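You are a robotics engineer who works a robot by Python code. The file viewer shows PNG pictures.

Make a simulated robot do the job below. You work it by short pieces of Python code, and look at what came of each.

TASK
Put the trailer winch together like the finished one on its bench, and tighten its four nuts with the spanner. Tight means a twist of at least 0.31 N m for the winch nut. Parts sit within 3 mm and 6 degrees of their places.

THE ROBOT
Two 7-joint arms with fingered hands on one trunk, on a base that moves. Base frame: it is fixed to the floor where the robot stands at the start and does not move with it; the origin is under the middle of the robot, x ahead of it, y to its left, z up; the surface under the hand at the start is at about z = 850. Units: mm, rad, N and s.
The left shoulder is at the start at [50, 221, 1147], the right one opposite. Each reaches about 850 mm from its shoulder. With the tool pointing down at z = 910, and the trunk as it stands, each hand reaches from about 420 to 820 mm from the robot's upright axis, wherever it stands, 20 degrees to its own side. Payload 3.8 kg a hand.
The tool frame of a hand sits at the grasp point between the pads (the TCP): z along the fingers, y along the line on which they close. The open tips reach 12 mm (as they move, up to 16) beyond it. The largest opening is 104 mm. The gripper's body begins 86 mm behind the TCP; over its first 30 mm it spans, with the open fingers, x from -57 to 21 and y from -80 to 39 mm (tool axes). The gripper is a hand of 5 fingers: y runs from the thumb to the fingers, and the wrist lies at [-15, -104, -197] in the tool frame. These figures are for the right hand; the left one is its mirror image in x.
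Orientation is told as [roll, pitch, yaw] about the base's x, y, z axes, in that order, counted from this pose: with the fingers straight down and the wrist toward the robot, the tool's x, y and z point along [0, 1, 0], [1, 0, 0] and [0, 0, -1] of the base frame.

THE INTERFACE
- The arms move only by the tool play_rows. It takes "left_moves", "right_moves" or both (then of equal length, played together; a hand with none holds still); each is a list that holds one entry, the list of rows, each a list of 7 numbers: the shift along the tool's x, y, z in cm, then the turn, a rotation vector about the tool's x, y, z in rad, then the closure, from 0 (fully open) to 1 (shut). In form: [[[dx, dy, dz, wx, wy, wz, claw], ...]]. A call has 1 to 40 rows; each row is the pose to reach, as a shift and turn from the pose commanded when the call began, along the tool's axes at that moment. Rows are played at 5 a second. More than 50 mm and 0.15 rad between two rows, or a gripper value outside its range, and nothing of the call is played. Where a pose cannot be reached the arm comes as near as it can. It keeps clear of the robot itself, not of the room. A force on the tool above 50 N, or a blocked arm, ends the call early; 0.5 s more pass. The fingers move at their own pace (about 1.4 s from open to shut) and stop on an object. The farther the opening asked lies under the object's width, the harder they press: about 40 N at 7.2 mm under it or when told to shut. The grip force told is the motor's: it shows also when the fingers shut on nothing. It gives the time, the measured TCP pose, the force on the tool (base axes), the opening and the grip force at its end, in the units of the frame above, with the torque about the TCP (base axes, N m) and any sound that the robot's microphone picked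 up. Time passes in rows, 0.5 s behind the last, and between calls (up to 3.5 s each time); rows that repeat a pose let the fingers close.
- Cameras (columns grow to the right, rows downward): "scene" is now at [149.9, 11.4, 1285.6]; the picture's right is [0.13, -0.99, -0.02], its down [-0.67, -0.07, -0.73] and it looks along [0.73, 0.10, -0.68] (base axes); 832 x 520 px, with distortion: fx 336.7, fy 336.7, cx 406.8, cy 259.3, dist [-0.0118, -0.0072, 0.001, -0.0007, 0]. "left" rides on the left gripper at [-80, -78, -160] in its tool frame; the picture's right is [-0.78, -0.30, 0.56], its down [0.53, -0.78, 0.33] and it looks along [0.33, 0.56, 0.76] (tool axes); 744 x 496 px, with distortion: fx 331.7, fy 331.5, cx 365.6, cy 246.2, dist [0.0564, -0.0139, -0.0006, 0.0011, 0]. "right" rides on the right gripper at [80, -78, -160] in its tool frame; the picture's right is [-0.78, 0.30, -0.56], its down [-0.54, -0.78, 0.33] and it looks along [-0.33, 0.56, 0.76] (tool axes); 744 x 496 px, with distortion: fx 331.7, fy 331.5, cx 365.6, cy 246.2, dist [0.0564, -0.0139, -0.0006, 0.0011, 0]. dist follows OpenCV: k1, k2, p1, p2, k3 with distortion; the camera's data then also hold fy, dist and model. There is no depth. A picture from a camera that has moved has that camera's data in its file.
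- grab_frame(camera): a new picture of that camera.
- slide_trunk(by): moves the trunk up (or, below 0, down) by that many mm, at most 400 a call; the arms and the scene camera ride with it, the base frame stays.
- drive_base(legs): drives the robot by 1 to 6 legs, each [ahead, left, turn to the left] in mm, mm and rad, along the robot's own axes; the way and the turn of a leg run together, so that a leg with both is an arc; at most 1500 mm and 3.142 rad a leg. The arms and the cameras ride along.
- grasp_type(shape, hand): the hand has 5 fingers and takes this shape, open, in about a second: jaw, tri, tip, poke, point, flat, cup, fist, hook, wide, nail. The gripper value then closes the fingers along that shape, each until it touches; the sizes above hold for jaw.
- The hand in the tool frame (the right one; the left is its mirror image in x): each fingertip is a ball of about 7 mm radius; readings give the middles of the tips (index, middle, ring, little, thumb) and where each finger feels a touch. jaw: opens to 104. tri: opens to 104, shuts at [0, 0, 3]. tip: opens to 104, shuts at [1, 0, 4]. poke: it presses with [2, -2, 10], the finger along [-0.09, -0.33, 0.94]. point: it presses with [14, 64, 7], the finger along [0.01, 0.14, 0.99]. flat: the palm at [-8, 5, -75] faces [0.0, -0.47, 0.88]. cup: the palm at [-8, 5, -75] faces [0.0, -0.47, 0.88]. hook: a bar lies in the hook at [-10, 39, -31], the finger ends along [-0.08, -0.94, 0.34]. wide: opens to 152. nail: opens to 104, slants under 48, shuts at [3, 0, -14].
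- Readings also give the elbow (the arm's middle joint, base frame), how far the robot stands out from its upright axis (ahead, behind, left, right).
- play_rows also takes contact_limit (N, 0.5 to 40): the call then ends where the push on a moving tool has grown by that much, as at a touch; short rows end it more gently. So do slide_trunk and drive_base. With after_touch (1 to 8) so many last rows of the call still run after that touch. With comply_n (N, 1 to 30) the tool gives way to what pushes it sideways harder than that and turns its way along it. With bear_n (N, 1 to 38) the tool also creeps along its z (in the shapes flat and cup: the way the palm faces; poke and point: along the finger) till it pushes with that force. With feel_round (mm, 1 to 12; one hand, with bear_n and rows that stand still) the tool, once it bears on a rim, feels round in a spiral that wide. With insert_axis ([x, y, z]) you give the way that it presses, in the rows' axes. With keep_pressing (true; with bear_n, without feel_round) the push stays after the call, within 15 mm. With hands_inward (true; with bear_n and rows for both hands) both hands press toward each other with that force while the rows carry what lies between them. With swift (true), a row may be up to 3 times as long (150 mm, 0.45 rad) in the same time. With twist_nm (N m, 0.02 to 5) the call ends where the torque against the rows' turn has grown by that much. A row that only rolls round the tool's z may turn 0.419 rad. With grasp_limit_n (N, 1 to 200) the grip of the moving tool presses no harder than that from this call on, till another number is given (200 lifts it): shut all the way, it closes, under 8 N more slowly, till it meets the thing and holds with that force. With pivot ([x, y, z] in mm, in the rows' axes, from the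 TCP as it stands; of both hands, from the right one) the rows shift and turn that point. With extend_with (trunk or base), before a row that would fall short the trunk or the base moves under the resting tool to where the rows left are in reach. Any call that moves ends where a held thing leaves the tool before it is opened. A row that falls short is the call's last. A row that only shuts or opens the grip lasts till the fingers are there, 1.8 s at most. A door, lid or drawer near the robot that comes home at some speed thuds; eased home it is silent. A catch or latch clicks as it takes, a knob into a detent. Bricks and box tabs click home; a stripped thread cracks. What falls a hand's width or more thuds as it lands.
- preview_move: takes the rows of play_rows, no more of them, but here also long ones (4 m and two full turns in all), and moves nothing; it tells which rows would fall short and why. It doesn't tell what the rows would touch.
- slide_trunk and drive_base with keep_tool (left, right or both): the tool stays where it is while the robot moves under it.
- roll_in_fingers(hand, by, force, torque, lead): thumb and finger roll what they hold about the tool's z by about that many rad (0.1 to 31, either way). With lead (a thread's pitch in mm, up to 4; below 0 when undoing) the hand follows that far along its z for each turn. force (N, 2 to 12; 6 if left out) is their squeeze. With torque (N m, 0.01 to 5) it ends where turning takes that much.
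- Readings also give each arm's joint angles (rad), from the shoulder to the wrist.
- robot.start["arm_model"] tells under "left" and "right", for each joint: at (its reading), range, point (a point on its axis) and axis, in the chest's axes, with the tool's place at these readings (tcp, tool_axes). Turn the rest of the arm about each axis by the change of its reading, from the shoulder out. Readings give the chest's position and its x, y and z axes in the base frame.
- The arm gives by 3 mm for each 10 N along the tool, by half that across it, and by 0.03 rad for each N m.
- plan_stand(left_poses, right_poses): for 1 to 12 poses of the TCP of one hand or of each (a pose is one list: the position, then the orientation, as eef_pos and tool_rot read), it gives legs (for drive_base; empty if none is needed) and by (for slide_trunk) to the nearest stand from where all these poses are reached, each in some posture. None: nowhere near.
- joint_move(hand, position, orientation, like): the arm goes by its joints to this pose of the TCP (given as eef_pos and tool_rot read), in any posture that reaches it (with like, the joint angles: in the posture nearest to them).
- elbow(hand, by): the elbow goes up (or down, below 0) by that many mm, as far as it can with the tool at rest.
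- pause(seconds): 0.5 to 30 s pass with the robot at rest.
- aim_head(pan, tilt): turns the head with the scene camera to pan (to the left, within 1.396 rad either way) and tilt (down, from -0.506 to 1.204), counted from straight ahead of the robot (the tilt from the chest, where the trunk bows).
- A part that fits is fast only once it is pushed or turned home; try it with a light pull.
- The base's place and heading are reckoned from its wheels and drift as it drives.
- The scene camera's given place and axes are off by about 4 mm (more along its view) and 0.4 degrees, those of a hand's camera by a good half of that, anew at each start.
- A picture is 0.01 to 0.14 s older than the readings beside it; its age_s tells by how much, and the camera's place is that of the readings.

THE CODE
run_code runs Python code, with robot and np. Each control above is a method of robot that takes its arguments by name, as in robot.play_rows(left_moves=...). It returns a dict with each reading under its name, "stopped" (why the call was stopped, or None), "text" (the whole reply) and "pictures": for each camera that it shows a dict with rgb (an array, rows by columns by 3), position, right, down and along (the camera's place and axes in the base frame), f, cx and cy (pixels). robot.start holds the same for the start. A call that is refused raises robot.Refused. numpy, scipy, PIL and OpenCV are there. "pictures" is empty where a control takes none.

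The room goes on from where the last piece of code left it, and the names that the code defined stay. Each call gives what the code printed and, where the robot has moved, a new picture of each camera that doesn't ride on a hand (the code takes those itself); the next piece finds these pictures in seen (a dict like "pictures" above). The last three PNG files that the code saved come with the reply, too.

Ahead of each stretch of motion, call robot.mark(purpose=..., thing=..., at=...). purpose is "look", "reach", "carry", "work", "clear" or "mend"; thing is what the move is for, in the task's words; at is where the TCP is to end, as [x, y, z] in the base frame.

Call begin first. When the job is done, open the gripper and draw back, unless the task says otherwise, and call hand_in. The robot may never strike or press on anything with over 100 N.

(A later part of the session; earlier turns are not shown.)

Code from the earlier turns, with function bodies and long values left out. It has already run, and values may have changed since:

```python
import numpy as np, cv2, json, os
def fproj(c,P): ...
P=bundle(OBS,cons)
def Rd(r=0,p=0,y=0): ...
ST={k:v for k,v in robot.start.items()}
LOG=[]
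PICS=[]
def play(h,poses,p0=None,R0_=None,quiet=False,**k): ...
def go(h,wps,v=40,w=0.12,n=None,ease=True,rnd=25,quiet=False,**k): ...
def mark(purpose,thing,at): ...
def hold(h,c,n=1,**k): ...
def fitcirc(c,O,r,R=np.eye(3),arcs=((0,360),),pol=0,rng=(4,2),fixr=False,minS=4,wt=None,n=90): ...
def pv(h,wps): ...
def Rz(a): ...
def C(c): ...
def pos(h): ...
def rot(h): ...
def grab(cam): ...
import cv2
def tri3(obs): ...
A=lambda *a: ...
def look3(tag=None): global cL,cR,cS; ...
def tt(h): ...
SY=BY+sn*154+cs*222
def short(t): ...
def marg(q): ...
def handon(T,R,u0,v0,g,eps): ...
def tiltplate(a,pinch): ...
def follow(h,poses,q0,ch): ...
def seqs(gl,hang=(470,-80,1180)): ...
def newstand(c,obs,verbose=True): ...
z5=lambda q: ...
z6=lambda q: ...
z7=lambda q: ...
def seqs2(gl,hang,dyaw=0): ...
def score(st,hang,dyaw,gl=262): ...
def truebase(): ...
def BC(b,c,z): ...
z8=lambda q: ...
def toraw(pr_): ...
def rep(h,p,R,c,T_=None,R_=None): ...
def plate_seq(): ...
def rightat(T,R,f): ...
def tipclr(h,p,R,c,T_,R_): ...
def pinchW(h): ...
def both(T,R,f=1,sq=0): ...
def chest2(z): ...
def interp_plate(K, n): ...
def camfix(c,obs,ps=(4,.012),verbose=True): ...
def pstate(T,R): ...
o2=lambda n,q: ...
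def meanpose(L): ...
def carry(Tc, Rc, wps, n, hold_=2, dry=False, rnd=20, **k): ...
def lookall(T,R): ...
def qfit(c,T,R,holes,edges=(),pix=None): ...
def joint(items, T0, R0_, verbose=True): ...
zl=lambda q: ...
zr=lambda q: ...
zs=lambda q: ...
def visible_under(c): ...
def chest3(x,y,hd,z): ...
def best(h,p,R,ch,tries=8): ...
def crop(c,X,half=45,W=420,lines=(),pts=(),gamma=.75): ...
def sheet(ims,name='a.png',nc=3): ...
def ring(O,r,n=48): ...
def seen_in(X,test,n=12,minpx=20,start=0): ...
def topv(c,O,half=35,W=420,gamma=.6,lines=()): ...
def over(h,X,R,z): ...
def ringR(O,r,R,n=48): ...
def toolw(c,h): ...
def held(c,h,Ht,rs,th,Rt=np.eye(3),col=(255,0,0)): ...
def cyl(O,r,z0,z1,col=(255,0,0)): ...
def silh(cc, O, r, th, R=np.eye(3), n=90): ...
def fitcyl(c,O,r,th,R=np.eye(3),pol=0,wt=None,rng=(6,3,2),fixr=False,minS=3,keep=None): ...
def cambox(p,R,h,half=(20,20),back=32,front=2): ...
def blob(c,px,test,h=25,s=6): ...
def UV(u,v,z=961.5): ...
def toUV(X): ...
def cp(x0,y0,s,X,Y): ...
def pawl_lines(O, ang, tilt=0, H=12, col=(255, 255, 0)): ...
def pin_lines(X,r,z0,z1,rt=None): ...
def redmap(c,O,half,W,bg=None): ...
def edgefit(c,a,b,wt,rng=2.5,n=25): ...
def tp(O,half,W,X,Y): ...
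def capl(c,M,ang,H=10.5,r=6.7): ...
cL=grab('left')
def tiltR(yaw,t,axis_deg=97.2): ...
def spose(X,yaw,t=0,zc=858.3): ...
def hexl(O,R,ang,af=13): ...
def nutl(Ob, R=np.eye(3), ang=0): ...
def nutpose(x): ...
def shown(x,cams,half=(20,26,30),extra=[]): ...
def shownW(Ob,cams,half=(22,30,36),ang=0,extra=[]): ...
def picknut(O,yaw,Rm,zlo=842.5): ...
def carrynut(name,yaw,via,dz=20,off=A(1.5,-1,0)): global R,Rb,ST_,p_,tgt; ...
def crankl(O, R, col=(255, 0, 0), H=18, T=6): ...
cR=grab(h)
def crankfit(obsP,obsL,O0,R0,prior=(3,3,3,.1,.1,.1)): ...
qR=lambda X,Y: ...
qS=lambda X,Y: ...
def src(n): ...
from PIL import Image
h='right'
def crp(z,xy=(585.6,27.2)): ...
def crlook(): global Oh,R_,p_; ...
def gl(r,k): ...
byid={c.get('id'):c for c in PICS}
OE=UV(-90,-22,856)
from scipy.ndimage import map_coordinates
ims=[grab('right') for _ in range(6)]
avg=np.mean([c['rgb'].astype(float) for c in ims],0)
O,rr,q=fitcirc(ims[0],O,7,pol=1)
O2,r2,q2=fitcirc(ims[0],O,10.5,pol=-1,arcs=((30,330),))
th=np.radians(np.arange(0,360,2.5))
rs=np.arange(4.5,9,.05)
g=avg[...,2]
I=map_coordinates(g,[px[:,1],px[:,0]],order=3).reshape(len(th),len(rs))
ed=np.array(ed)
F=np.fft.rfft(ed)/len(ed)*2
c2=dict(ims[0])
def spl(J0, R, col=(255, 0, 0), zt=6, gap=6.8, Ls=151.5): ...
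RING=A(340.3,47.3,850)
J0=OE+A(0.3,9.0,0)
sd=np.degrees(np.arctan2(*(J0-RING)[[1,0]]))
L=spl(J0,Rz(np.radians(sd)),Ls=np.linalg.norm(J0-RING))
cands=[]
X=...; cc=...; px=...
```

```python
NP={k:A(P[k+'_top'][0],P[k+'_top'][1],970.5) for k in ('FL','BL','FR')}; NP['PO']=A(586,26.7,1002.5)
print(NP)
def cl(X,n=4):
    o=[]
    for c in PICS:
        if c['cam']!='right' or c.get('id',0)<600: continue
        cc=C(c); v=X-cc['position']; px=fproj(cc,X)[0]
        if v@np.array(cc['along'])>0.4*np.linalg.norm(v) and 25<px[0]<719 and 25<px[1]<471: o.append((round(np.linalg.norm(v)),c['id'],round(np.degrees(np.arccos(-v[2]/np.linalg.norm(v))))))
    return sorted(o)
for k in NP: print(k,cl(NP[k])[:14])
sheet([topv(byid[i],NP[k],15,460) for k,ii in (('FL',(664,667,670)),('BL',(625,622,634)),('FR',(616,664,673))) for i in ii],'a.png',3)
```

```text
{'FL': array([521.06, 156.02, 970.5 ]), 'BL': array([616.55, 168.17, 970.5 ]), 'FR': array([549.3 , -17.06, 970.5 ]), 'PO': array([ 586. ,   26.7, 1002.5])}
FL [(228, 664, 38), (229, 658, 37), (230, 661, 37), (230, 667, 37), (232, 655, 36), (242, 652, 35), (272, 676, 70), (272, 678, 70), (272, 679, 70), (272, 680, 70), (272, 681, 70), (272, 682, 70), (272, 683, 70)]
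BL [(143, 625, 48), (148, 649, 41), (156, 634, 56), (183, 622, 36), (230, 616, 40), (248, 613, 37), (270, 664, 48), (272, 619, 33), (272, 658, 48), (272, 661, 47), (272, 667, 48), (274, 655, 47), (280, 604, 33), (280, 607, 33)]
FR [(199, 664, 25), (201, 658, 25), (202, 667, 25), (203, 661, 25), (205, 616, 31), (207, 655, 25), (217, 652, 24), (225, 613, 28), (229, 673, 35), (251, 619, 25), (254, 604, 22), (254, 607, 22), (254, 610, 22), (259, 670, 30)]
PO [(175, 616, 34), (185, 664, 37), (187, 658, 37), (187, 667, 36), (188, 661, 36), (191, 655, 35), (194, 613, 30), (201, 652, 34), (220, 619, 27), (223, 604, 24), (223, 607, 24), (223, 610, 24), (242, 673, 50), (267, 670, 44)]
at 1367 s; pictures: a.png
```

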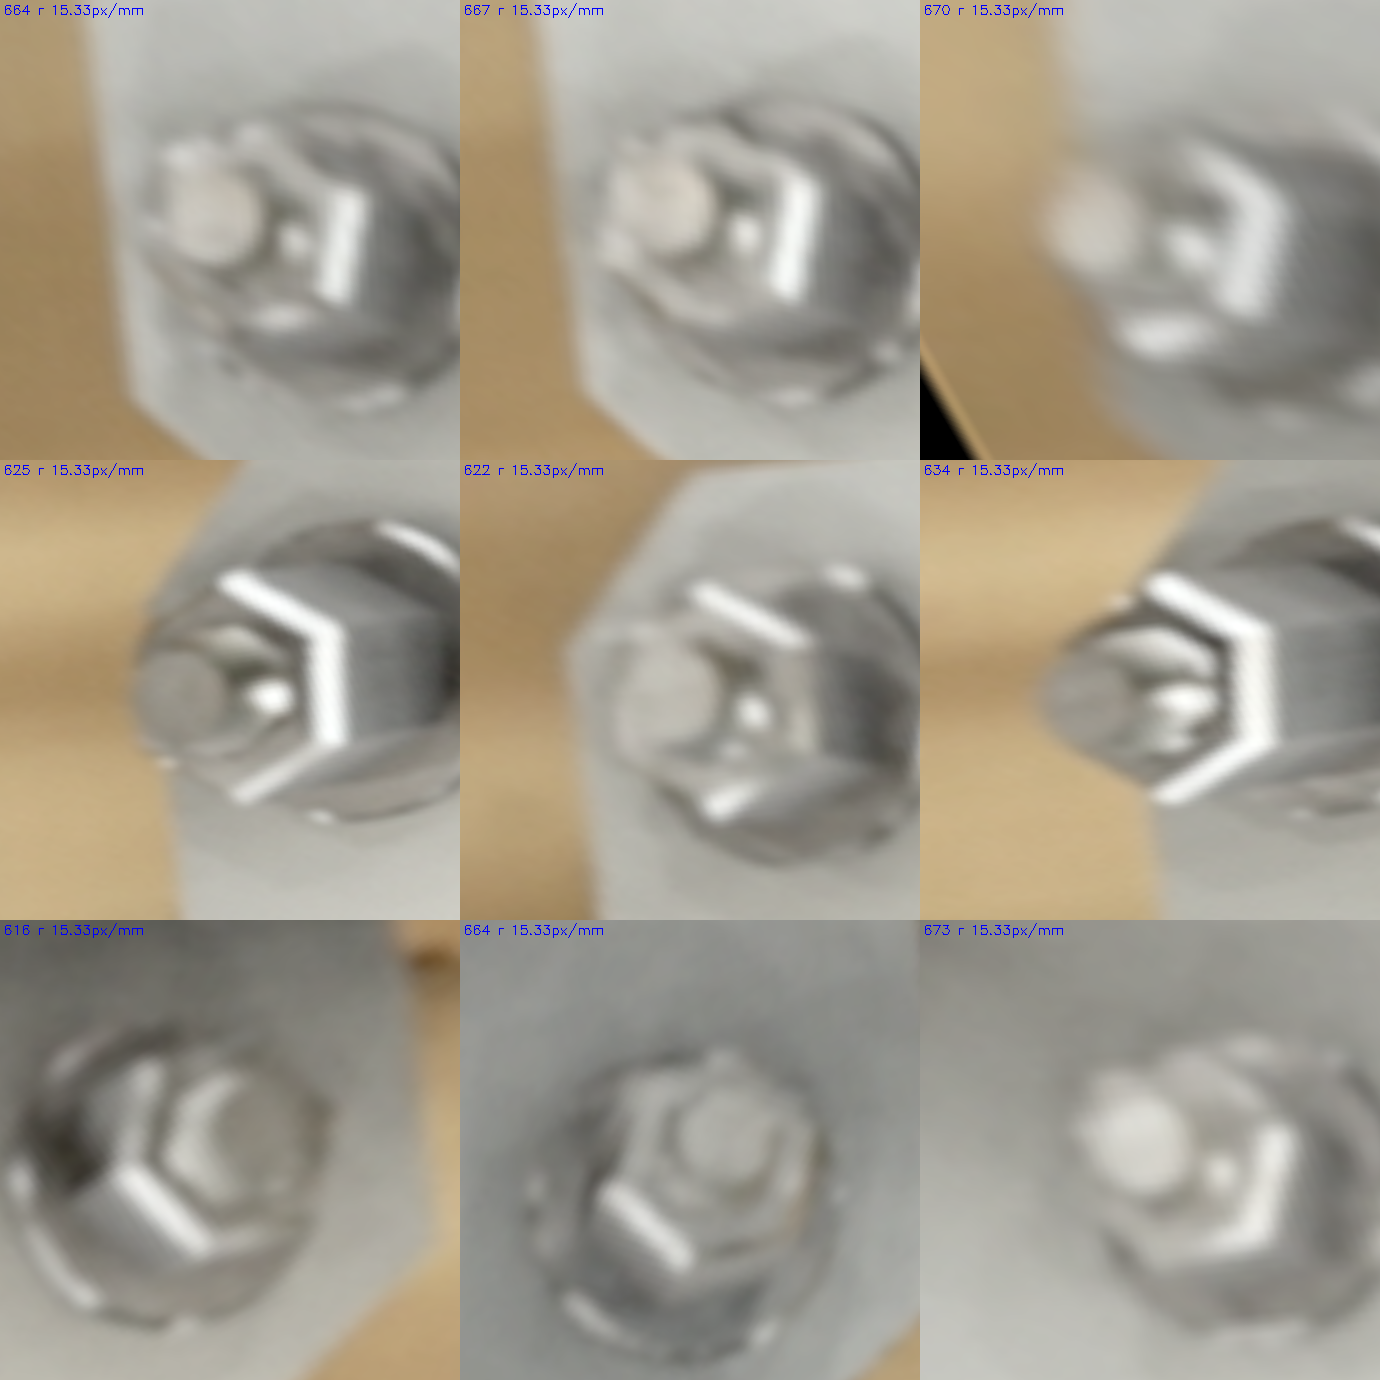

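```python
sd=8.3; es=A(np.cos(np.radians(sd)),np.sin(np.radians(sd)),0); en=A(-es[1],es[0],0)
Rs=Rd(0,0,sd+90); G=RING+82*es
tg=G-Rs@A(3.5,-1.3,0); tg[2]=845.5
r=go(h,[(tg+A(0,0,14),Rs,.74),(tg,Rs,.74)],v=14,contact_limit=4); print(pos(h)-tg)
look3(); p_,R_=toolw(cR,h)
O,rr,q=fitcirc(cR,A(RING[0],RING[1],858),7.05,pol=1); print(O,rr,q,R_.T@(O-p_))
def spl2(O,R,col=(255,0,0)):
    # O: ring's top centre, R[:,0] along the shank toward the open end, R[:,2] up
    Rj=R@Rz(np.radians(15.5)); Jt=O+R@A(152.8,2.8,-1.5); gap=6.8
    jaw=np.array([[9,gap,0],[-4,gap,0],[-7.5,0,0],[-4,-gap,0],[9,-gap,0]])
    sh=np.array([[10,5.3,-2.5],[135,8.2,-2.5],[135,-8.2,-2.5],[10,-5.3,-2.5]])
    a=np.radians(np.linspace(45,315,30)); hd=np.c_[-2+14.5*np.cos(a),14.5*np.sin(a),0*a]
    return [(Jt+jaw@Rj.T,col),(Jt+hd@Rj.T,col),(O+sh@R.T,(255,255,0)),(ringR(O,10.3,R),col),(ringR(O,7.05,R),col)]
L=spl2(O,Rz(np.radians(sd)))
sheet([topv(cR,A(385,54,855.5),60,620,lines=L),crop(cS,UV(-165,-22,855),100,620,lines=L),crop(cL,UV(-165,-22,855),100,620,lines=L)],'a.png',3)
```

```text
right t 1370.0 pos [441.8, 68.6, 846.4] rot [-0.2  0.2 99.1] F [-0.3, 0.4, 0.1] T [0.03, -0.01, -0.02] w 25.9 g 0.0 stopped None
   | right joints allow a turn about the tool's z of: [1.571, -1.92]
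[ 2.25 -1.05  0.9 ]
[341.39  47.42 858.  ] 7.17648009087916 (90, 90, 0.13) [ 86.44  -0.09 -11.86]
at 1370 s; pictures: scene, a.png
```

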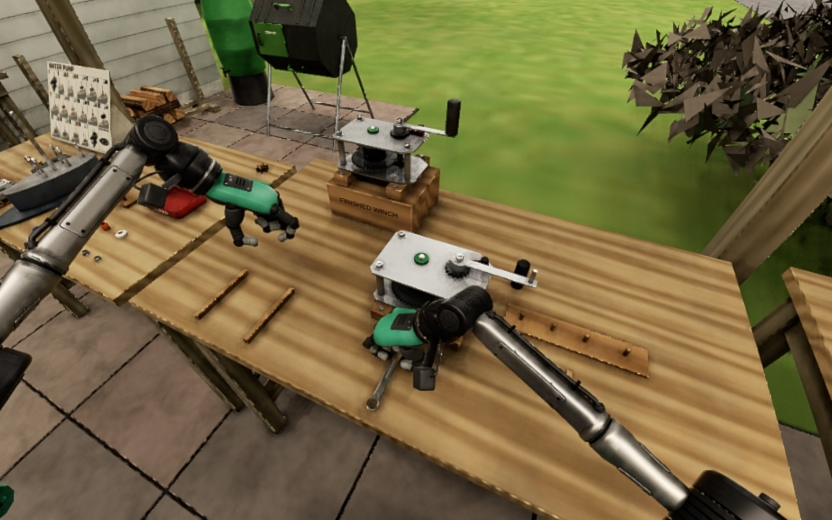

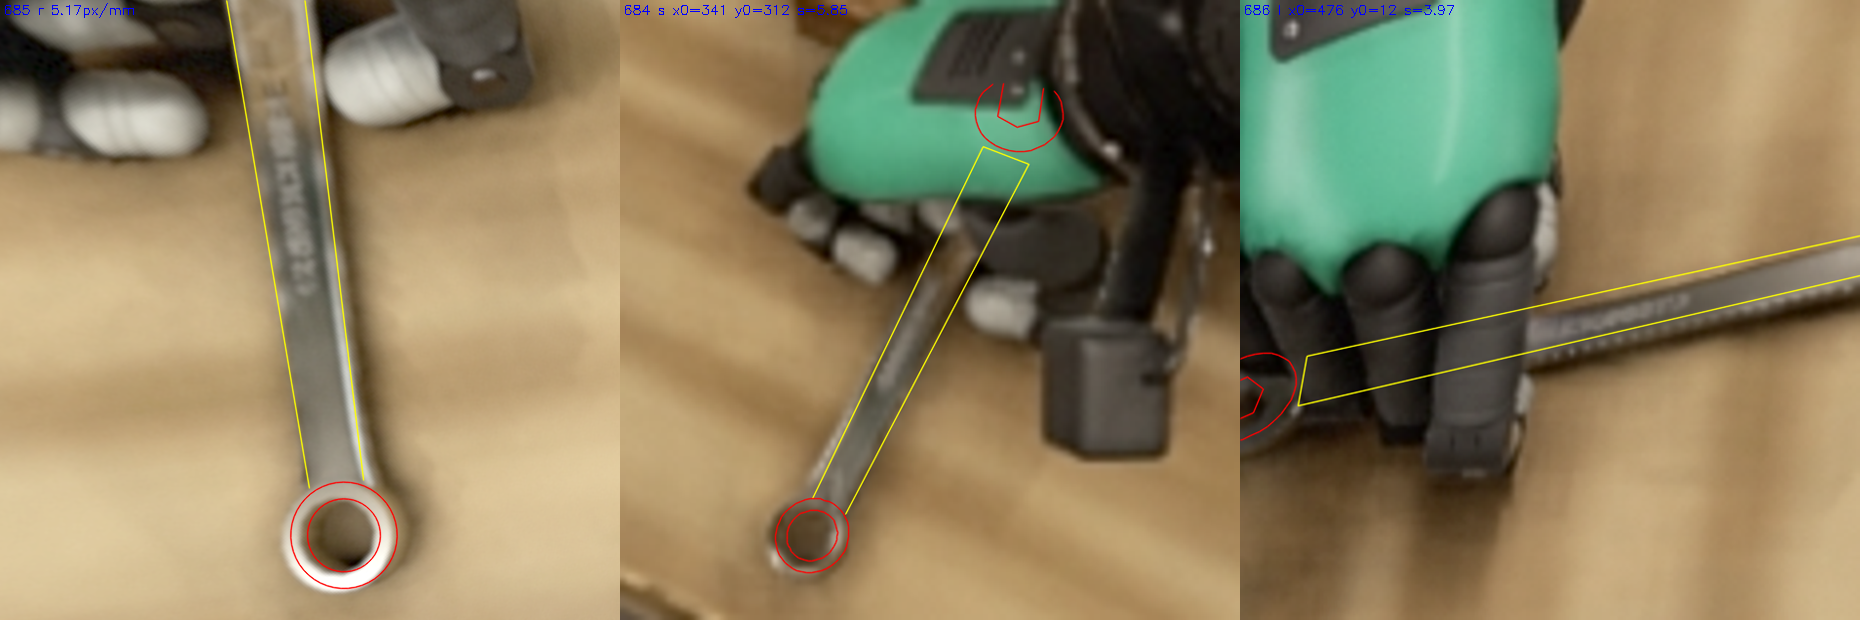

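```python
p=pos(h); R=rot(h)
q_=p+R@A(0,.8,0)-A(0,0,2.6)
r=play(h,[(q_,R,.76)]*2,bear_n=3)
r=hold(h,1,7,grasp_limit_n=16,bear_n=3); print(tt(h),ST['right_fingertips'],pos(h))
look3(); p_,R_=toolw(cR,h)
O,rr,q=fitcirc(cR,A(O[0],O[1],858),7.1,pol=1); print(O,rr,q,R_.T@(O-p_))
L=spl2(O,Rz(np.radians(sd)))
sheet([topv(cR,A(385,54,855.5),60,620,lines=L),crop(cS,UV(-165,-22,855),100,620,lines=L)],'a.png',3)
```

```text
right t 1370.7 pos [440.5, 70.1, 843.0] rot [-0.2  0.1 98.9] F [0.6, 0.2, 4.1] T [0.07, 0.03, 0.0] w 25.8 g 0.1 stopped None
   | right_touch: [[5.6, 15.4, -6.9], -, -, -, -]
   | right joints allow a turn about the tool's z of: [1.571, -1.92]
right t 1372.3 pos [440.2, 70.2, 843.0] rot [-0.2  0.1 98.9] F [-0.2, 0.9, 3.7] T [0.0, 0.01, -0.04] w 8.8 g 4.6 stopped None
   | left_mean force: [-0.18, -0.19, -0.11]
   | right_mean force: [-0.43, 0.75, 3.21]
   | right_touch: [[4.4, 6.2, -11.2], -, -, -, [2.1, -7.6, -12.4]]
   | right joints allow a turn about the tool's z of: [1.571, -1.92]
[4.4, 6.2, -11.2] None [2.1, -7.6, -12.4] [[2.9, 9.6, -13.9], [-8.8, -4.0, -50.4], [-25.1, -6.9, -58.4], [-36.2, -7.0, -65.7], [3.0, -12.5, -15.0]] [425.39  61.5  843.  ]
[340.61  47.58 858.  ] 7.171365983578331 (90, 90, 0.16) [ 85.83  -1.81 -15.34]
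at 1372 s; pictures: scene, a.png
```

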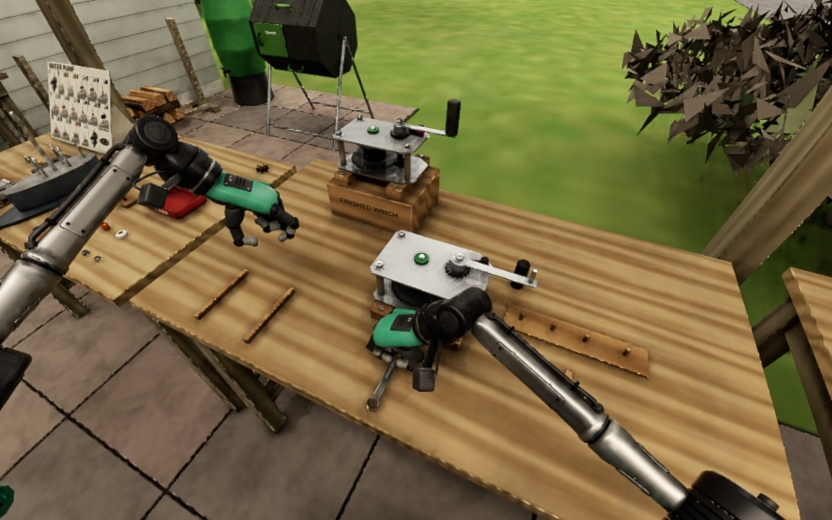

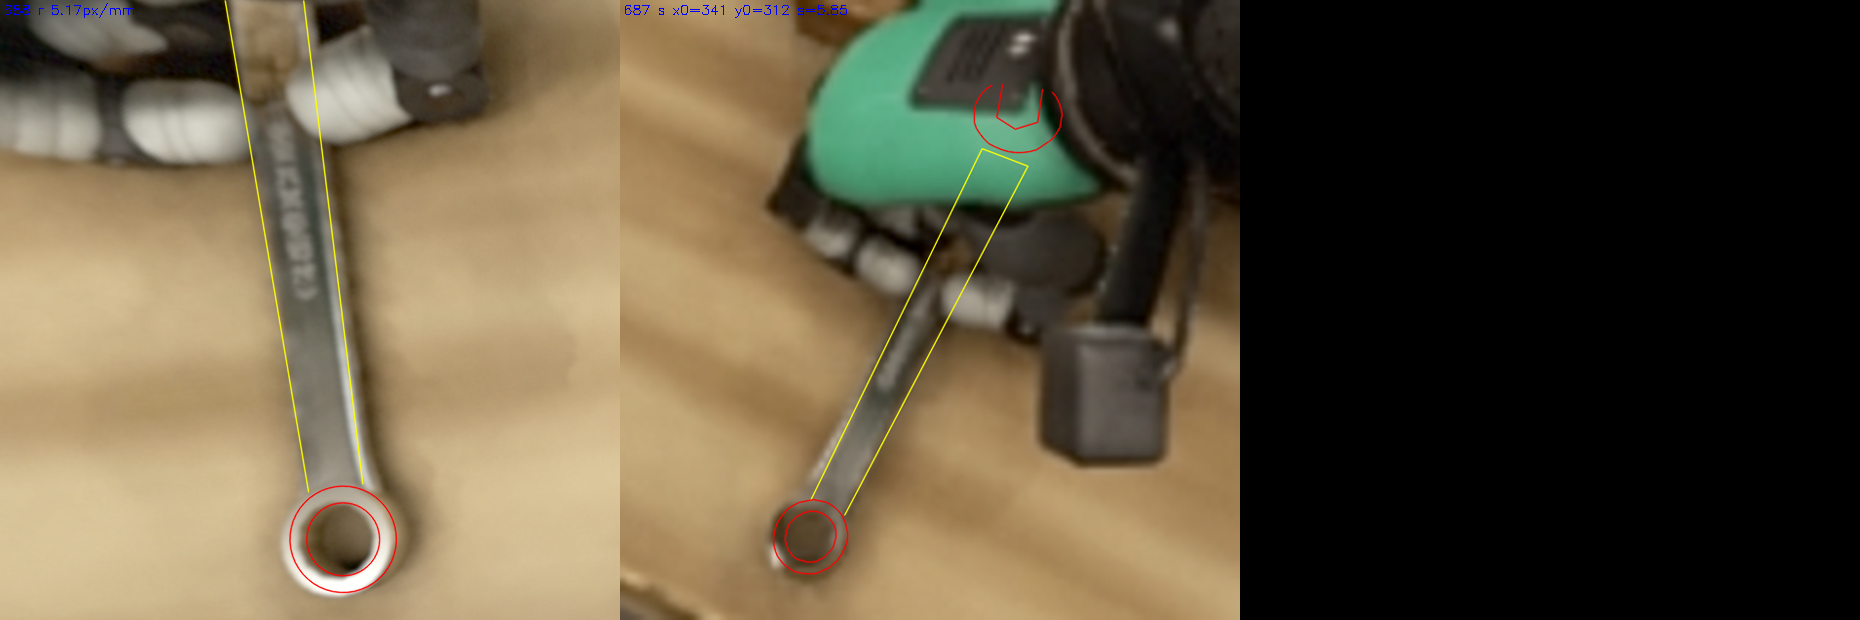

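```python
print(r['text'])
for q in LOG:
    t=gl(q,'time')
    if t and 893<t<922:
        hh='left'; tc=gl(q,hh+'_touch') or [None]*5; ft=q[hh+'_fingertips']
        print(t,q[hh+'_eef_pos'],np.degrees(q[hh+'_tool_rot']).round(0),'Fz',q[hh+'_wrist_force'][2],'w',q[hh+'_gripper_width'],'g',q[hh+'_gripper_force'],tc[0],tc[4],ft[0],ft[4])
print('---')
for q in LOG:
    t=gl(q,'time')
    for hh in ('left','right'):
        tc=gl(q,hh+'_touch')
        if t and t<850 and tc and q[hh+'_gripper_width']<22 and q[hh+'_gripper_force']>3 and t>330:
            print(t,hh,q.get(hh+'_shape'),q[hh+'_eef_pos'],np.degrees(q[hh+'_tool_rot']).round(0),'w',q[hh+'_gripper_width'],'g',q[hh+'_gripper_force'],tc[0],tc[1],tc[4])
```

```text
] w 0.0 g 11.5 [-6.8, 1.1, 2.3] None [-1.0, -3.0, 1.8]
575.7 left tri [-395.3, 584.0, 417.9] [-21.  11. -67.] w 0.0 g 11.0 [-6.0, 0.9, 2.1] None [-0.9, -2.7, 1.5]
575.7 right tri [-419.0, 589.4, 352.7] [ 76.   5. -96.] w 1.0 g 10.8 [9.1, 0.3, 4.3] [-7.2, -0.8, 3.0] [-0.1, -4.9, 2.4]
579.3 right tri [-418.8, 589.5, 352.6] [ 76.   5. -96.] w 0.0 g 10.9 [9.2, -0.7, 3.9] [-9.2, -0.6, 3.9] [-0.2, -5.3, 2.0]
581.8 left tri [-398.3, 585.7, 429.1] [-14.   5. -96.] w 0.8 g 11.1 [-9.8, 2.0, 4.0] [8.1, 1.9, 4.1] [-0.9, -4.1, 3.1]
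581.8 right tri [-418.8, 589.5, 352.7] [ 76.   5. -96.] w 0.4 g 10.9 [8.9, -1.2, 4.0] [-8.6, -0.5, 4.2] [0.5, -4.4, 1.0]
584.5 left tri [-58.9, 675.8, 427.4] [-14.   5. -41.] w 1.4 g 10.9 [-9.3, 1.8, 4.1] [7.7, 1.6, 3.3] [0.6, -3.9, 2.4]
584.5 right tri [-71.9, 662.7, 353.7] [ 76.   5. -41.] w 0.4 g 10.6 [8.9, -0.8, 3.2] [-9.8, -0.1, 3.5] [0.3, -4.0, 1.4]
586.8 left tri [-59.1, 676.1, 427.8] [-14.   5. -41.] w 1.4 g 10.7 [-9.1, 2.0, 3.4] [8.1, 2.3, 3.9] [-0.1, -4.2, 3.1]
593.5 left tri [-74.6, 788.2, 136.9] [ 1. 52. 71.] w 0.5 g 11.3 [-8.4, 2.2, 4.1] [9.2, 1.7, 5.0] [0.4, -4.0, 2.0]
594.8 left tri [-72.1, 770.0, 138.5] [ 0. 52. 70.] w 0.5 g 11.0 [-8.9, 2.2, 3.8] [8.6, 1.0, 3.3] [-0.3, -4.0, 2.1]
597.3 left tri [-70.2, 779.9, 108.9] [ 0. 52. 70.] w 0.5 g 11.1 [-9.2, 0.9, 3.0] [7.7, 1.9, 4.5] [-1.1, -4.2, 3.2]
599.6 left tri [-63.1, 797.4, 75.6] [ 0. 52. 71.] w 1.5 g 10.8 [-9.2, 3.1, 3.0] [6.8, 3.2, 2.5] [-1.1, -2.5, 3.9]
600.7 left tri [-62.6, 798.7, 75.4] [ 1. 52. 71.] w 1.4 g 11.1 [-8.6, 2.9, 2.4] [6.3, 2.9, 3.2] [-0.9, -3.0, 4.4]
603.2 left tri [-66.9, 779.6, 129.9] [ 2. 44. 72.] w 1.4 g 10.8 [-8.5, 3.7, 3.7] [7.9, 2.7, 4.4] [-0.5, -2.6, 3.9]
606.2 left tri [-66.8, 783.3, 104.4] [ 2. 46. 72.] w 0.8 g 11.0 [-8.1, 3.1, 4.0] [8.0, 2.2, 4.2] [-1.0, -2.8, 3.2]
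608.9 left tri [-62.4, 799.5, 75.3] [ 2. 51. 72.] w 0.7 g 11.6 [-8.4, 3.3, 3.0] [8.0, 1.9, 3.6] [-0.6, -3.2, 4.8]
611.9 left tri [-64.0, 785.5, 96.5] [ 2. 40. 71.] w 2.4 g 10.6 [-8.3, 3.0, 2.7] [8.8, 4.1, 2.9] [-0.1, -3.1, 3.9]
613.6 left tri [-71.0, 778.0, 107.0] [ 2. 36. 72.] w 1.3 g 10.6 [-7.8, 3.1, 2.3] [10.1, 3.6, 2.8] [0.5, -3.2, 3.6]
616.6 left tri [-74.6, 739.3, 182.2] [ 5. 28. 74.] w 1.3 g 11.3 [-8.5, 2.1, 3.6] [8.1, 2.6, 3.7] [-1.4, -3.9, 4.2]
620.5 left tri [-87.2, 652.8, 266.4] [ 9.  6. 75.] w 1.4 g 11.0 [-7.7, 0.9, 2.6] [9.7, 3.2, 3.0] [0.2, -4.2, 4.4]
622.8 left tri [-87.3, 652.8, 266.4] [ 9.  6. 75.] w 1.0 g 10.8 [-8.1, 0.9, 2.9] [8.3, 2.4, 2.6] [-0.8, -3.8, 4.0]
627.3 left tri [-87.0, 653.1, 266.7] [ 9.  6. 75.] w 1.1 g 10.7 [-7.3, 1.0, 2.9] [8.2, 3.6, 3.1] [-0.5, -3.8, 3.9]
629.6 left tri [-87.4, 652.6, 266.5] [ 9.  6. 75.] w 3.2 g 11.4 [-8.1, 2.6, 3.1] [8.8, 2.7, 3.0] [-1.2, -3.4, 3.3]
629.6 right tri [-148.8, 607.5, 108.0] [-25.  28.  99.] w 1.8 g 15.4 [9.0, 3.2, 2.2] [-9.2, 4.0, 0.4] [1.0, -1.8, 3.8]
632.9 left tri [-83.6, 656.1, 280.1] [10. 14. 77.] w 1.8 g 10.2 [-9.2, 0.5, 3.8] [9.2, 1.1, 2.4] [-0.1, -4.2, 2.6]
632.9 right tri [-148.9, 607.9, 107.7] [-25.  28.  99.] w 1.3 g 14.8 [7.3, 1.1, 2.7] [-10.9, 7.1, 3.1] [-0.1, -2.1, 3.8]
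640.0 left tri [57.1, 778.2, 367.1] [ 0.  6. 62.] w 2.4 g 11.1 [-7.7, 1.9, 3.4] [9.7, 0.7, 2.9] [0.0, -3.7, 3.7]
640.0 right tri [-117.6, 561.4, 207.4] [-7.  1. 85.] w 0.9 g 14.9 [8.0, 1.4, 4.0] [-9.2, -0.3, 1.9] [-0.3, -3.0, 3.2]
643.0 left tri [57.1, 778.2, 367.0] [ 0.  6. 62.] w 1.5 g 10.5 [-8.7, 1.3, 4.4] [8.5, 2.3, 3.3] [0.6, -3.4, 2.5]
643.0 right tri [-117.9, 561.3, 207.2] [-7.  1. 85.] w 1.9 g 14.6 [6.8, 0.9, 3.8] [-9.1, 1.0, 3.6] [-1.0, -3.2, 2.1]
649.0 left tri [30.7, 636.9, 367.3] [ 0.  6. 76.] w 2.0 g 11.4 [-8.0, 2.4, 3.6] [9.3, 1.7, 3.0] [0.5, -4.5, 2.6]
649.0 right tri [-85.3, 383.7, 208.6] [-7.  1. 99.] w 0.0 g 14.8 [7.8, 1.1, 3.2] [-8.5, 2.4, 3.2] [0.8, -2.4, 2.6]
660.5 left tri [89.9, 345.7, 367.1] [  0.   5. 106.] w 1.3 g 10.6 [-8.2, 2.4, 4.0] [7.9, 2.2, 3.9] [-0.1, -4.3, 2.9]
660.5 right tri [115.3, 66.0, 206.0] [ -7.   0. 129.] w 0.0 g 15.3 [9.4, 1.8, 4.7] [-9.1, 2.4, 3.2] [1.4, -1.4, 3.0]
661.8 left tri [89.6, 345.6, 367.2] [  0.   5. 106.] w 1.3 g 10.6 [-8.2, 1.4, 4.1] [7.6, 1.7, 4.0] [0.2, -3.8, 4.0]
661.8 right tri [112.0, 68.0, 201.1] [ -7.   0. 129.] w 0.0 g 15.4 [9.4, 1.0, 3.9] [-9.0, 1.7, 4.1] [1.2, -1.9, 2.9]
664.1 left tri [89.5, 345.5, 367.4] [  0.   5. 106.] w 1.3 g 11.5 [-7.5, 2.4, 3.4] [7.6, 2.1, 3.6] [-0.1, -3.3, 3.3]
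664.1 right tri [111.9, 68.9, 183.2] [ -7.   0. 129.] w 0.0 g 5.7 [8.5, 0.9, 3.8] [-9.6, 1.9, 3.6] [-0.1, -1.8, 2.4]
667.1 left tri [89.7, 345.7, 367.6] [  0.   5. 106.] w 2.2 g 11.1 [-8.9, 1.8, 4.1] [8.6, 2.7, 4.2] [-0.8, -4.1, 2.5]
667.1 right tri [112.1, 69.0, 182.9] [ -7.   0. 129.] w 1.3 g 16.6 [9.3, 2.5, 4.6] [-9.4, 1.8, 2.7] [-0.5, -1.6, 2.7]
673.3 left tri [138.0, 362.4, 497.3] [-0.  4. 25.] w 1.6 g 10.9 [-8.9, 2.3, 3.7] [8.3, 2.0, 3.9] [0.3, -3.3, 3.2]
673.3 right tri [134.5, -35.7, 570.1] [ 0.  0. 45.] w 0.0 g 15.7 [7.7, 1.0, 4.1] [-8.5, 2.7, 3.2] [0.4, -1.9, 3.3]
695.3 left tri [138.0, 361.1, 843.8] [ 0.  4. 25.] w 2.3 g 11.5 [-8.0, 1.6, 3.8] [8.3, 2.3, 3.3] [0.2, -2.8, 3.3]
695.3 right tri [136.0, -37.4, 917.3] [-0. -0. 45.] w 0.0 g 16.1 [8.6, 1.6, 4.8] [-9.5, 3.1, 3.1] [0.6, -2.0, 3.1]
699.9 left tri [147.0, 365.1, 1057.5] [-0.  4. 15.] w 1.9 g 11.0 [-7.5, 1.9, 4.1] [8.1, 3.0, 2.7] [0.2, -3.1, 3.3]
699.9 right tri [85.3, -56.3, 1163.5] [ -0.   5. -20.] w 0.0 g 16.3 [7.4, 1.4, 4.2] [-10.5, 3.2, 3.9] [0.2, -2.6, 2.8]
710.9 left tri [442.9, 299.2, 1058.1] [-0.  4. 42.] w 0.9 g 11.3 [-9.9, 1.9, 4.8] [8.0, 0.9, 2.8] [-1.2, -3.7, 3.2]
710.9 right tri [573.6, -104.2, 1164.2] [0. 5. 7.] w 0.0 g 15.7 [7.8, 1.3, 5.6] [-9.7, 2.5, 3.9] [0.1, -2.3, 4.2]
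714.9 left tri [391.4, 192.4, 974.7] [-35.   0.   8.] w 0.9 g 10.7 [-9.3, 2.4, 3.9] [8.1, 2.1, 3.5] [0.6, -2.9, 3.3]
714.9 right tri [528.0, -132.2, 1181.4] [ -0.  10. -66.] w 0.0 g 15.8 [8.3, 0.8, 4.4] [-9.1, 1.5, 3.8] [0.1, -2.0, 1.9]
719.7 left tri [394.5, 193.3, 869.8] [-18.  25.   8.] w 0.3 g 11.1 [-6.6, 2.4, 2.8] [10.0, 5.7, 3.5] [0.3, -2.1, 4.0]
719.7 right tri [528.2, -132.5, 1181.6] [ -0.  10. -66.] w 0.0 g 16.1 [9.0, 1.6, 4.8] [-8.8, 2.1, 4.5] [0.8, -1.6, 2.1]
722.6 right tri [528.4, -132.3, 1181.5] [ -0.  10. -66.] w 0.0 g 15.8 [8.6, 1.8, 5.1] [-8.8, 3.2, 3.9] [1.1, -2.4, 2.7]
728.9 right tri [526.0, -132.7, 1216.5] [ -0.  10. -66.] w 0.0 g 16.5 [8.7, 2.6, 4.1] [-8.9, 3.1, 3.6] [0.0, -1.9, 1.4]
730.5 right tri [526.1, -132.9, 1216.2] [ -0.  10. -66.] w 0.0 g 16.2 [9.0, 1.3, 4.9] [-9.3, 2.9, 4.5] [0.8, -1.5, 3.0]
733.2 left tri [519.7, -124.2, 1069.1] [135.  22. -79.] w 0.0 g 14.2 [-9.0, 2.6, 1.9] [8.9, 2.3, 1.4] [0.2, -2.3, 4.9]
733.2 right tri [526.2, -133.0, 1216.2] [ -0.  10. -66.] w 0.0 g 16.0 [8.9, 2.1, 5.2] [-8.4, 2.3, 4.0] [1.2, -1.8, 2.1]
739.4 left tri [470.1, 12.1, 1054.5] [ -0.  77. 158.] w 0.0 g 13.8 [-8.2, 2.1, 2.9] [9.2, 3.6, 2.7] [0.6, -2.4, 3.6]
739.4 right tri [538.9, -116.0, 1055.8] [ -0.  71. -65.] w 0.0 g 16.3 [8.0, 3.4, 2.2] [-7.9, 3.6, 3.6] [0.5, -1.0, 4.0]
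744.0 left tri [540.3, 126.5, 1017.7] [   2.   76. -175.] w 0.0 g 14.2 [-7.4, 2.0, 4.1] [9.9, 2.0, 2.1] [-0.3, -2.0, 3.8]
744.0 right tri [657.1, 39.4, 1019.7] [ -4.  71. -43.] w 0.0 g 16.0 [8.9, 3.1, 2.9] [-9.1, 4.1, 2.1] [0.7, -1.3, 3.5]
746.8 left tri [540.3, 123.7, 979.2] [   0.   77. -177.] w 0.0 g 14.1 [-8.5, 2.2, 4.1] [8.1, 2.2, 1.9] [-0.1, -2.2, 3.8]
746.8 right tri [655.4, 36.1, 980.0] [ -1.  71. -41.] w 0.0 g 15.7 [9.4, 3.4, 3.0] [-9.0, 3.4, 1.8] [-0.3, -1.2, 3.8]
749.2 left tri [539.4, 125.4, 964.8] [ -4.  79. 179.] w 0.0 g 13.9 [-10.3, 2.0, 2.8] [8.9, 1.5, 1.8] [-0.9, -1.6, 4.2]
749.2 right tri [654.8, 36.7, 967.6] [  5.  70. -35.] w 1.3 g 16.3 [9.2, 2.4, 3.2] [-10.5, 3.9, 2.2] [0.6, -1.7, 3.8]
750.9 left tri [540.3, 124.7, 962.6] [   5.   77. -172.] w 0.0 g 14.0 [-10.7, 2.1, 2.9] [9.1, 2.3, 2.3] [-0.8, -2.7, 3.2]
750.9 right tri [654.8, 36.4, 966.5] [ -3.  70. -42.] w 1.1 g 15.8 [8.9, 1.6, 3.7] [-10.3, 3.3, 1.9] [-0.1, -2.1, 4.0]
792.3 left nail [591.4, 110.4, 960.8] [ 0.  0. 16.] w 21.5 g 13.7 [-0.6, 14.3, -7.6] None [-3.1, -14.1, -7.9]
at 1372 s; pictures: none, as the robot has not moved
```

```python
for q in LOG:
    t=gl(q,'time')
    if t and 893<t<906:
        hh='left'; tc=gl(q,hh+'_touch') or [None]*5; ft=q[hh+'_fingertips']
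        print(t,q[hh+'_eef_pos'],np.degrees(q[hh+'_tool_rot']).round(0),'Fz',q[hh+'_wrist_force'][2],'w',q[hh+'_gripper_width'],'g',q[hh+'_gripper_force'],tc[0],tc[4],ft[0],ft[4])
print('---')
n=0
for q in LOG:
    t=gl(q,'time')
    for hh in ('left','right'):
        tc=gl(q,hh+'_touch')
        if t and t<575 and tc and 6<q[hh+'_gripper_width']<18 and q[hh+'_gripper_force']>3 and t>380 and n<25 and q[hh+'_eef_pos'][2]>800:
            n+=1; print(t,hh,q.get(hh+'_shape'),q[hh+'_eef_pos'],np.degrees(q[hh+'_tool_rot']).round(0),'w',q[hh+'_gripper_width'],'g',q[hh+'_gripper_force'],tc[0],tc[1],tc[4])
print(r['text'][-900:])
```

```text
895.3 [376.1, 58.4, 874.8] [-0. -0. -3.] Fz 0.5 w 31.1 g 0.1 None None [-2.6, 23.6, -12.8] [-2.4, -22.0, -14.8]
897.7 [377.9, 58.9, 841.8] [ 0. -0. -4.] Fz 1.1 w 31.4 g 0.0 [-5.6, 17.7, -7.1] None [-1.7, 21.4, -13.9] [-2.4, -22.0, -14.8]
900.7 [376.6, 57.6, 843.8] [ 0. -0. -4.] Fz 0.0 w 14.3 g 10.6 [-0.1, 9.5, -9.9] [-1.0, -9.6, -11.7] [-3.1, 14.1, -14.0] [-2.7, -15.6, -14.7]
905.1 [373.2, 65.9, 843.6] [ -0.  -0. -82.] Fz -0.2 w 14.1 g 10.1 [0.2, 8.5, -10.0] [-0.5, -10.8, -12.6] [-3.1, 14.1, -14.0] [-2.7, -15.6, -14.7]
---
391.9 right nail [502.9, -413.1, 842.8] [ -0.   0. -82.] w 8.0 g 4.9 [4.3, 5.9, -10.5] None [2.5, -7.7, -11.7]
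_pos: [440.2, 70.2, 843.0]
right_tool_rot: [-0.004, 0.001, 1.727]
right_wrist_force: [-0.2, 0.9, 3.7]
right_mean force: [-0.43, 0.75, 3.21]
right_wrist_torque: [0.0, 0.01, -0.04]
right_gripper_width: 8.8
right_gripper_force: 4.6
right_shape: nail
right_fingertips: [[2.9, 9.6, -13.9], [-8.8, -4.0, -50.4], [-25.1, -6.9, -58.4], [-36.2, -7.0, -65.7], [3.0, -12.5, -15.0]]
right_touch: [[4.4, 6.2, -11.2], -, -, -, [2.1, -7.6, -12.4]]
right_joint angles: [0.469, 0.288, -0.873, 1.623, 0.785, -1.101, -0.461]
right_elbow: [375.3, -346.4, 1026.2]
right joints allow a turn about the tool's z of: [1.571, -1.92]
trunk travel left (down, up): [-350.0, 107.0]
robot x, y, heading: [107.3, -159.8, 0.462]
stands out: [584.0, 368.0, 495.0, 357.0]
chest position: [88.5, -172.6, 1279.0]
chest axes: [[0.8942, 0.4467, -0.0314], [-0.4469, 0.8946, -0.0002], [0.028, 0.0142, 0.9995]]
head pan, tilt: [0.099, 0.752]
at 1372 s; pictures: none, as the robot has not moved
```

```python
OT0=R_.T@(O-p_); print(OT0)
def jawpose(k,J,back=0,z=965.3):
    # TCP pose that puts the jaw on nut k, jaw direction J (deg), drawn back by 'back'
    S=J-15.5-SY; Rh=Rd(0,0,S+90); X=A(NP[k][0],NP[k][1],z)-back*A(np.cos(np.radians(J)),np.sin(np.radians(J)),0)
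    return X-Rh@JT,Rh
SY=0.0
JT=A(OT0[0]-1.2-152.8,OT0[1]+.8+2.8,-7.6); print(JT)
p=pos(h); R=rot(h); mark('carry','spanner',jawpose('FL',51.5)[0])
r=play(h,[(p+A(-min(dz*.1,8),0,dz),R,1) for dz in (3,9,17,27,40,58,80,104,125,138)]); print(tt(h),pos(h))
def ringfit(show_=True):
    global p_,R_,O
    look3(); p_,R_=toolw(cR,h)
    O,rr,q=fitcirc(cR,p_+R_@OT0,7.15,R=R_@np.diag([1,-1,-1.]),pol=1,rng=(8,4,2)); O2,r2,q2=fitcirc(cR,O,10.3,R=R_@np.diag([1,-1,-1.]),pol=-1,arcs=((-150,150),))
    print('ring in tool',R_.T@(O-p_),round(rr,2),q,R_.T@(O2-p_),round(r2,2),q2)
    Rsp=R_@np.diag([-1,1,-1.]); L=spl2(p_+R_@OT0,Rsp); M=p_+R_@A(10,0,-10)
    if show_: sheet([crop(cR,p_+R_@A(50,0,-12),55,620,lines=L),crop(cS,M,100,620,lines=L),crop(cL,M,100,620,lines=L)],'a.png',3)
ringfit()
```

```text
[ 85.83  -1.81 -15.34]
[-68.17   1.79  -7.6 ]
right t 1374.7 pos [434.4, 68.9, 979.5] rot [ 0.1  0.3 98.9] F [-0.9, -0.9, -1.1] T [0.02, -0.02, -0.02] w 6.8 g 5.8 stopped None
   | right_touch: [[2.5, 5.8, -10.4], -, -, -, [2.1, -8.8, -9.0]]
   | right joints allow a turn about the tool's z of: [1.745, -2.967]
[2.5, 5.8, -10.4] None [2.1, -8.8, -9.0] [419.57  60.28 979.5 ]
ring in tool [ 86.65  -5.03 -15.34] 6.84 (90, 86, 0.25) [ 86.58  -5.01 -15.34] 10.34 (75, 58, 0.33)
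at 1375 s; pictures: scene, a.png
```

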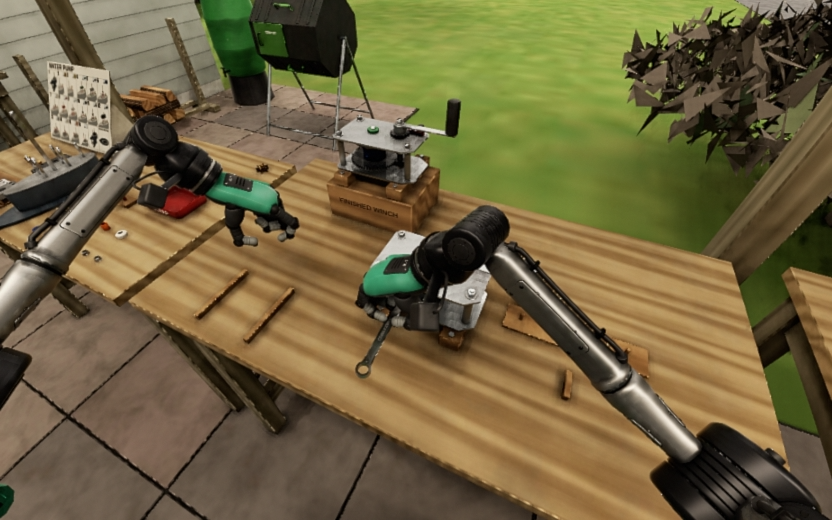

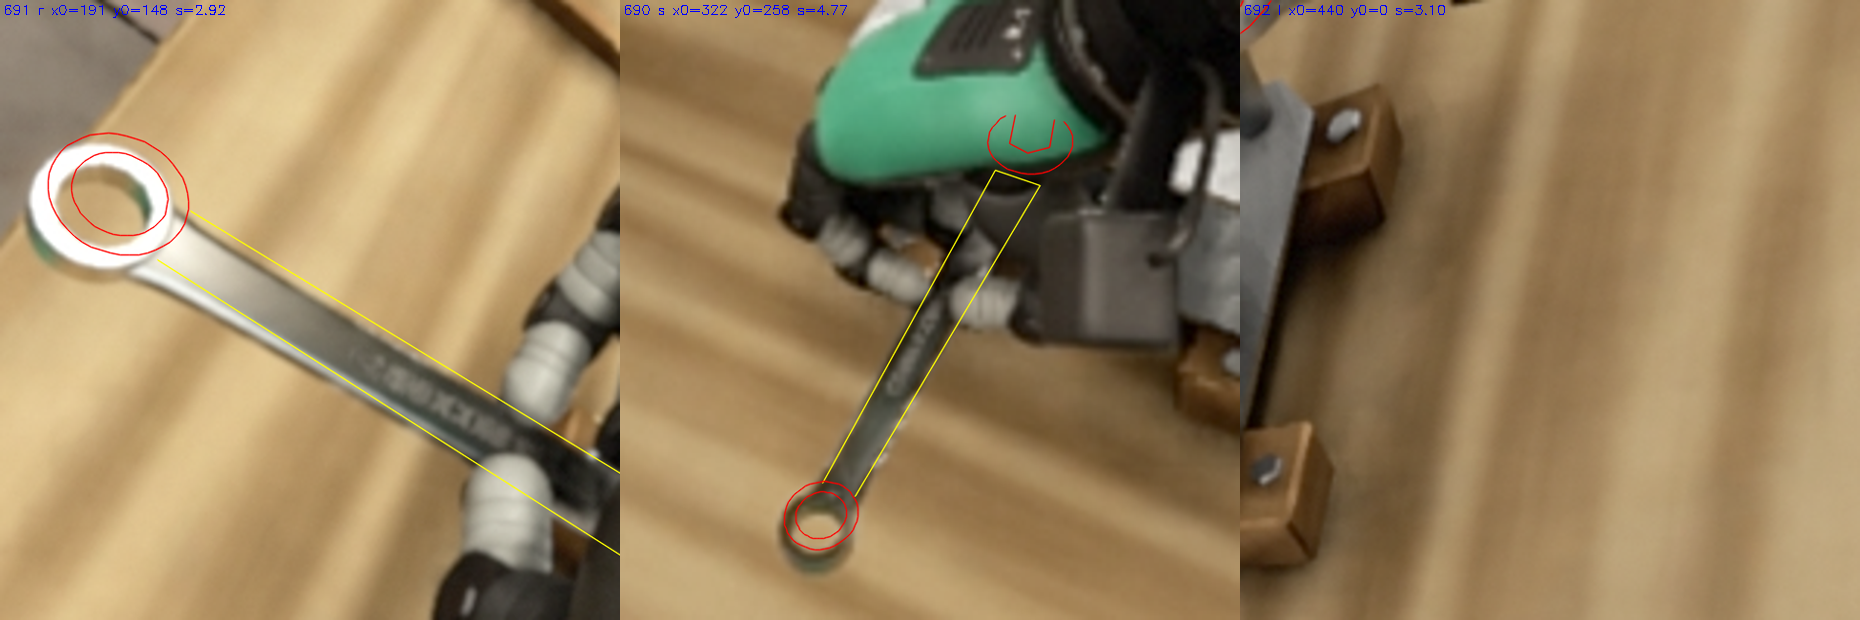

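```python
qR=fproj(C(cR),O)[0]; X,e=tri3([(C(cR),qR),(C(cS),cp(322,258,4.77,197,529))]); print(R_.T@(X-p_),e)
tg,Rh=jawpose('FL',51.5,back=24,z=969)
print(tg,short(pv(h,[(tg+A(0,0,12),Rh),(tg,Rh),jawpose('FL',51.5),jawpose('FL',0)])))
r=go(h,[(tg+A(-2,-6,12),Rh,1),(tg,Rh,1)],v=18,w=.09)
ringfit(False); Rsp=R_@np.diag([-1,1,-1.]); L=spl2(p_+R_@OT0,Rsp); Jw=p_+R_@JT; print(Jw)
NL=nutl(NP['FL']-A(0,0,9),ang=-8.5+30)
sheet([crop(cL,Jw+A(5,8,0),45,620,lines=L+NL),crop(cL,Jw+A(5,8,0),45,620),crop(cS,Jw,60,620,lines=L+NL)],'a.png',3)
Image.fromarray(cR['rgb']).resize((1488,992),Image.LANCZOS).save('b.png')
```

```text
[86.83 -0.54 -7.29] [0.3, 0.3]
[452.02  95.72 961.4 ] every row is in reach
right t 1377.0 pos [465.9, 105.7, 961.8] rot [  0.    0.1 126.8] F [-0.1, 0.7, -0.8] T [0.02, -0.01, 0.0] w 4.1 g 15.7 stopped None
   | right_touch: [[3.5, 2.0, -10.4], -, -, -, [3.4, -9.3, -5.5]]
   | right joints allow a turn about the tool's z of: [2.269, -1.222]
ring in tool [ 84.56  -5.2  -15.34] 7.28 (35, 27, 0.28) [ 83.65  -5.12 -15.34] 9.96 (21, 14, 0.34)
[505.7  138.14 969.4 ]
at 1377 s; pictures: scene, a.png, b.png
```

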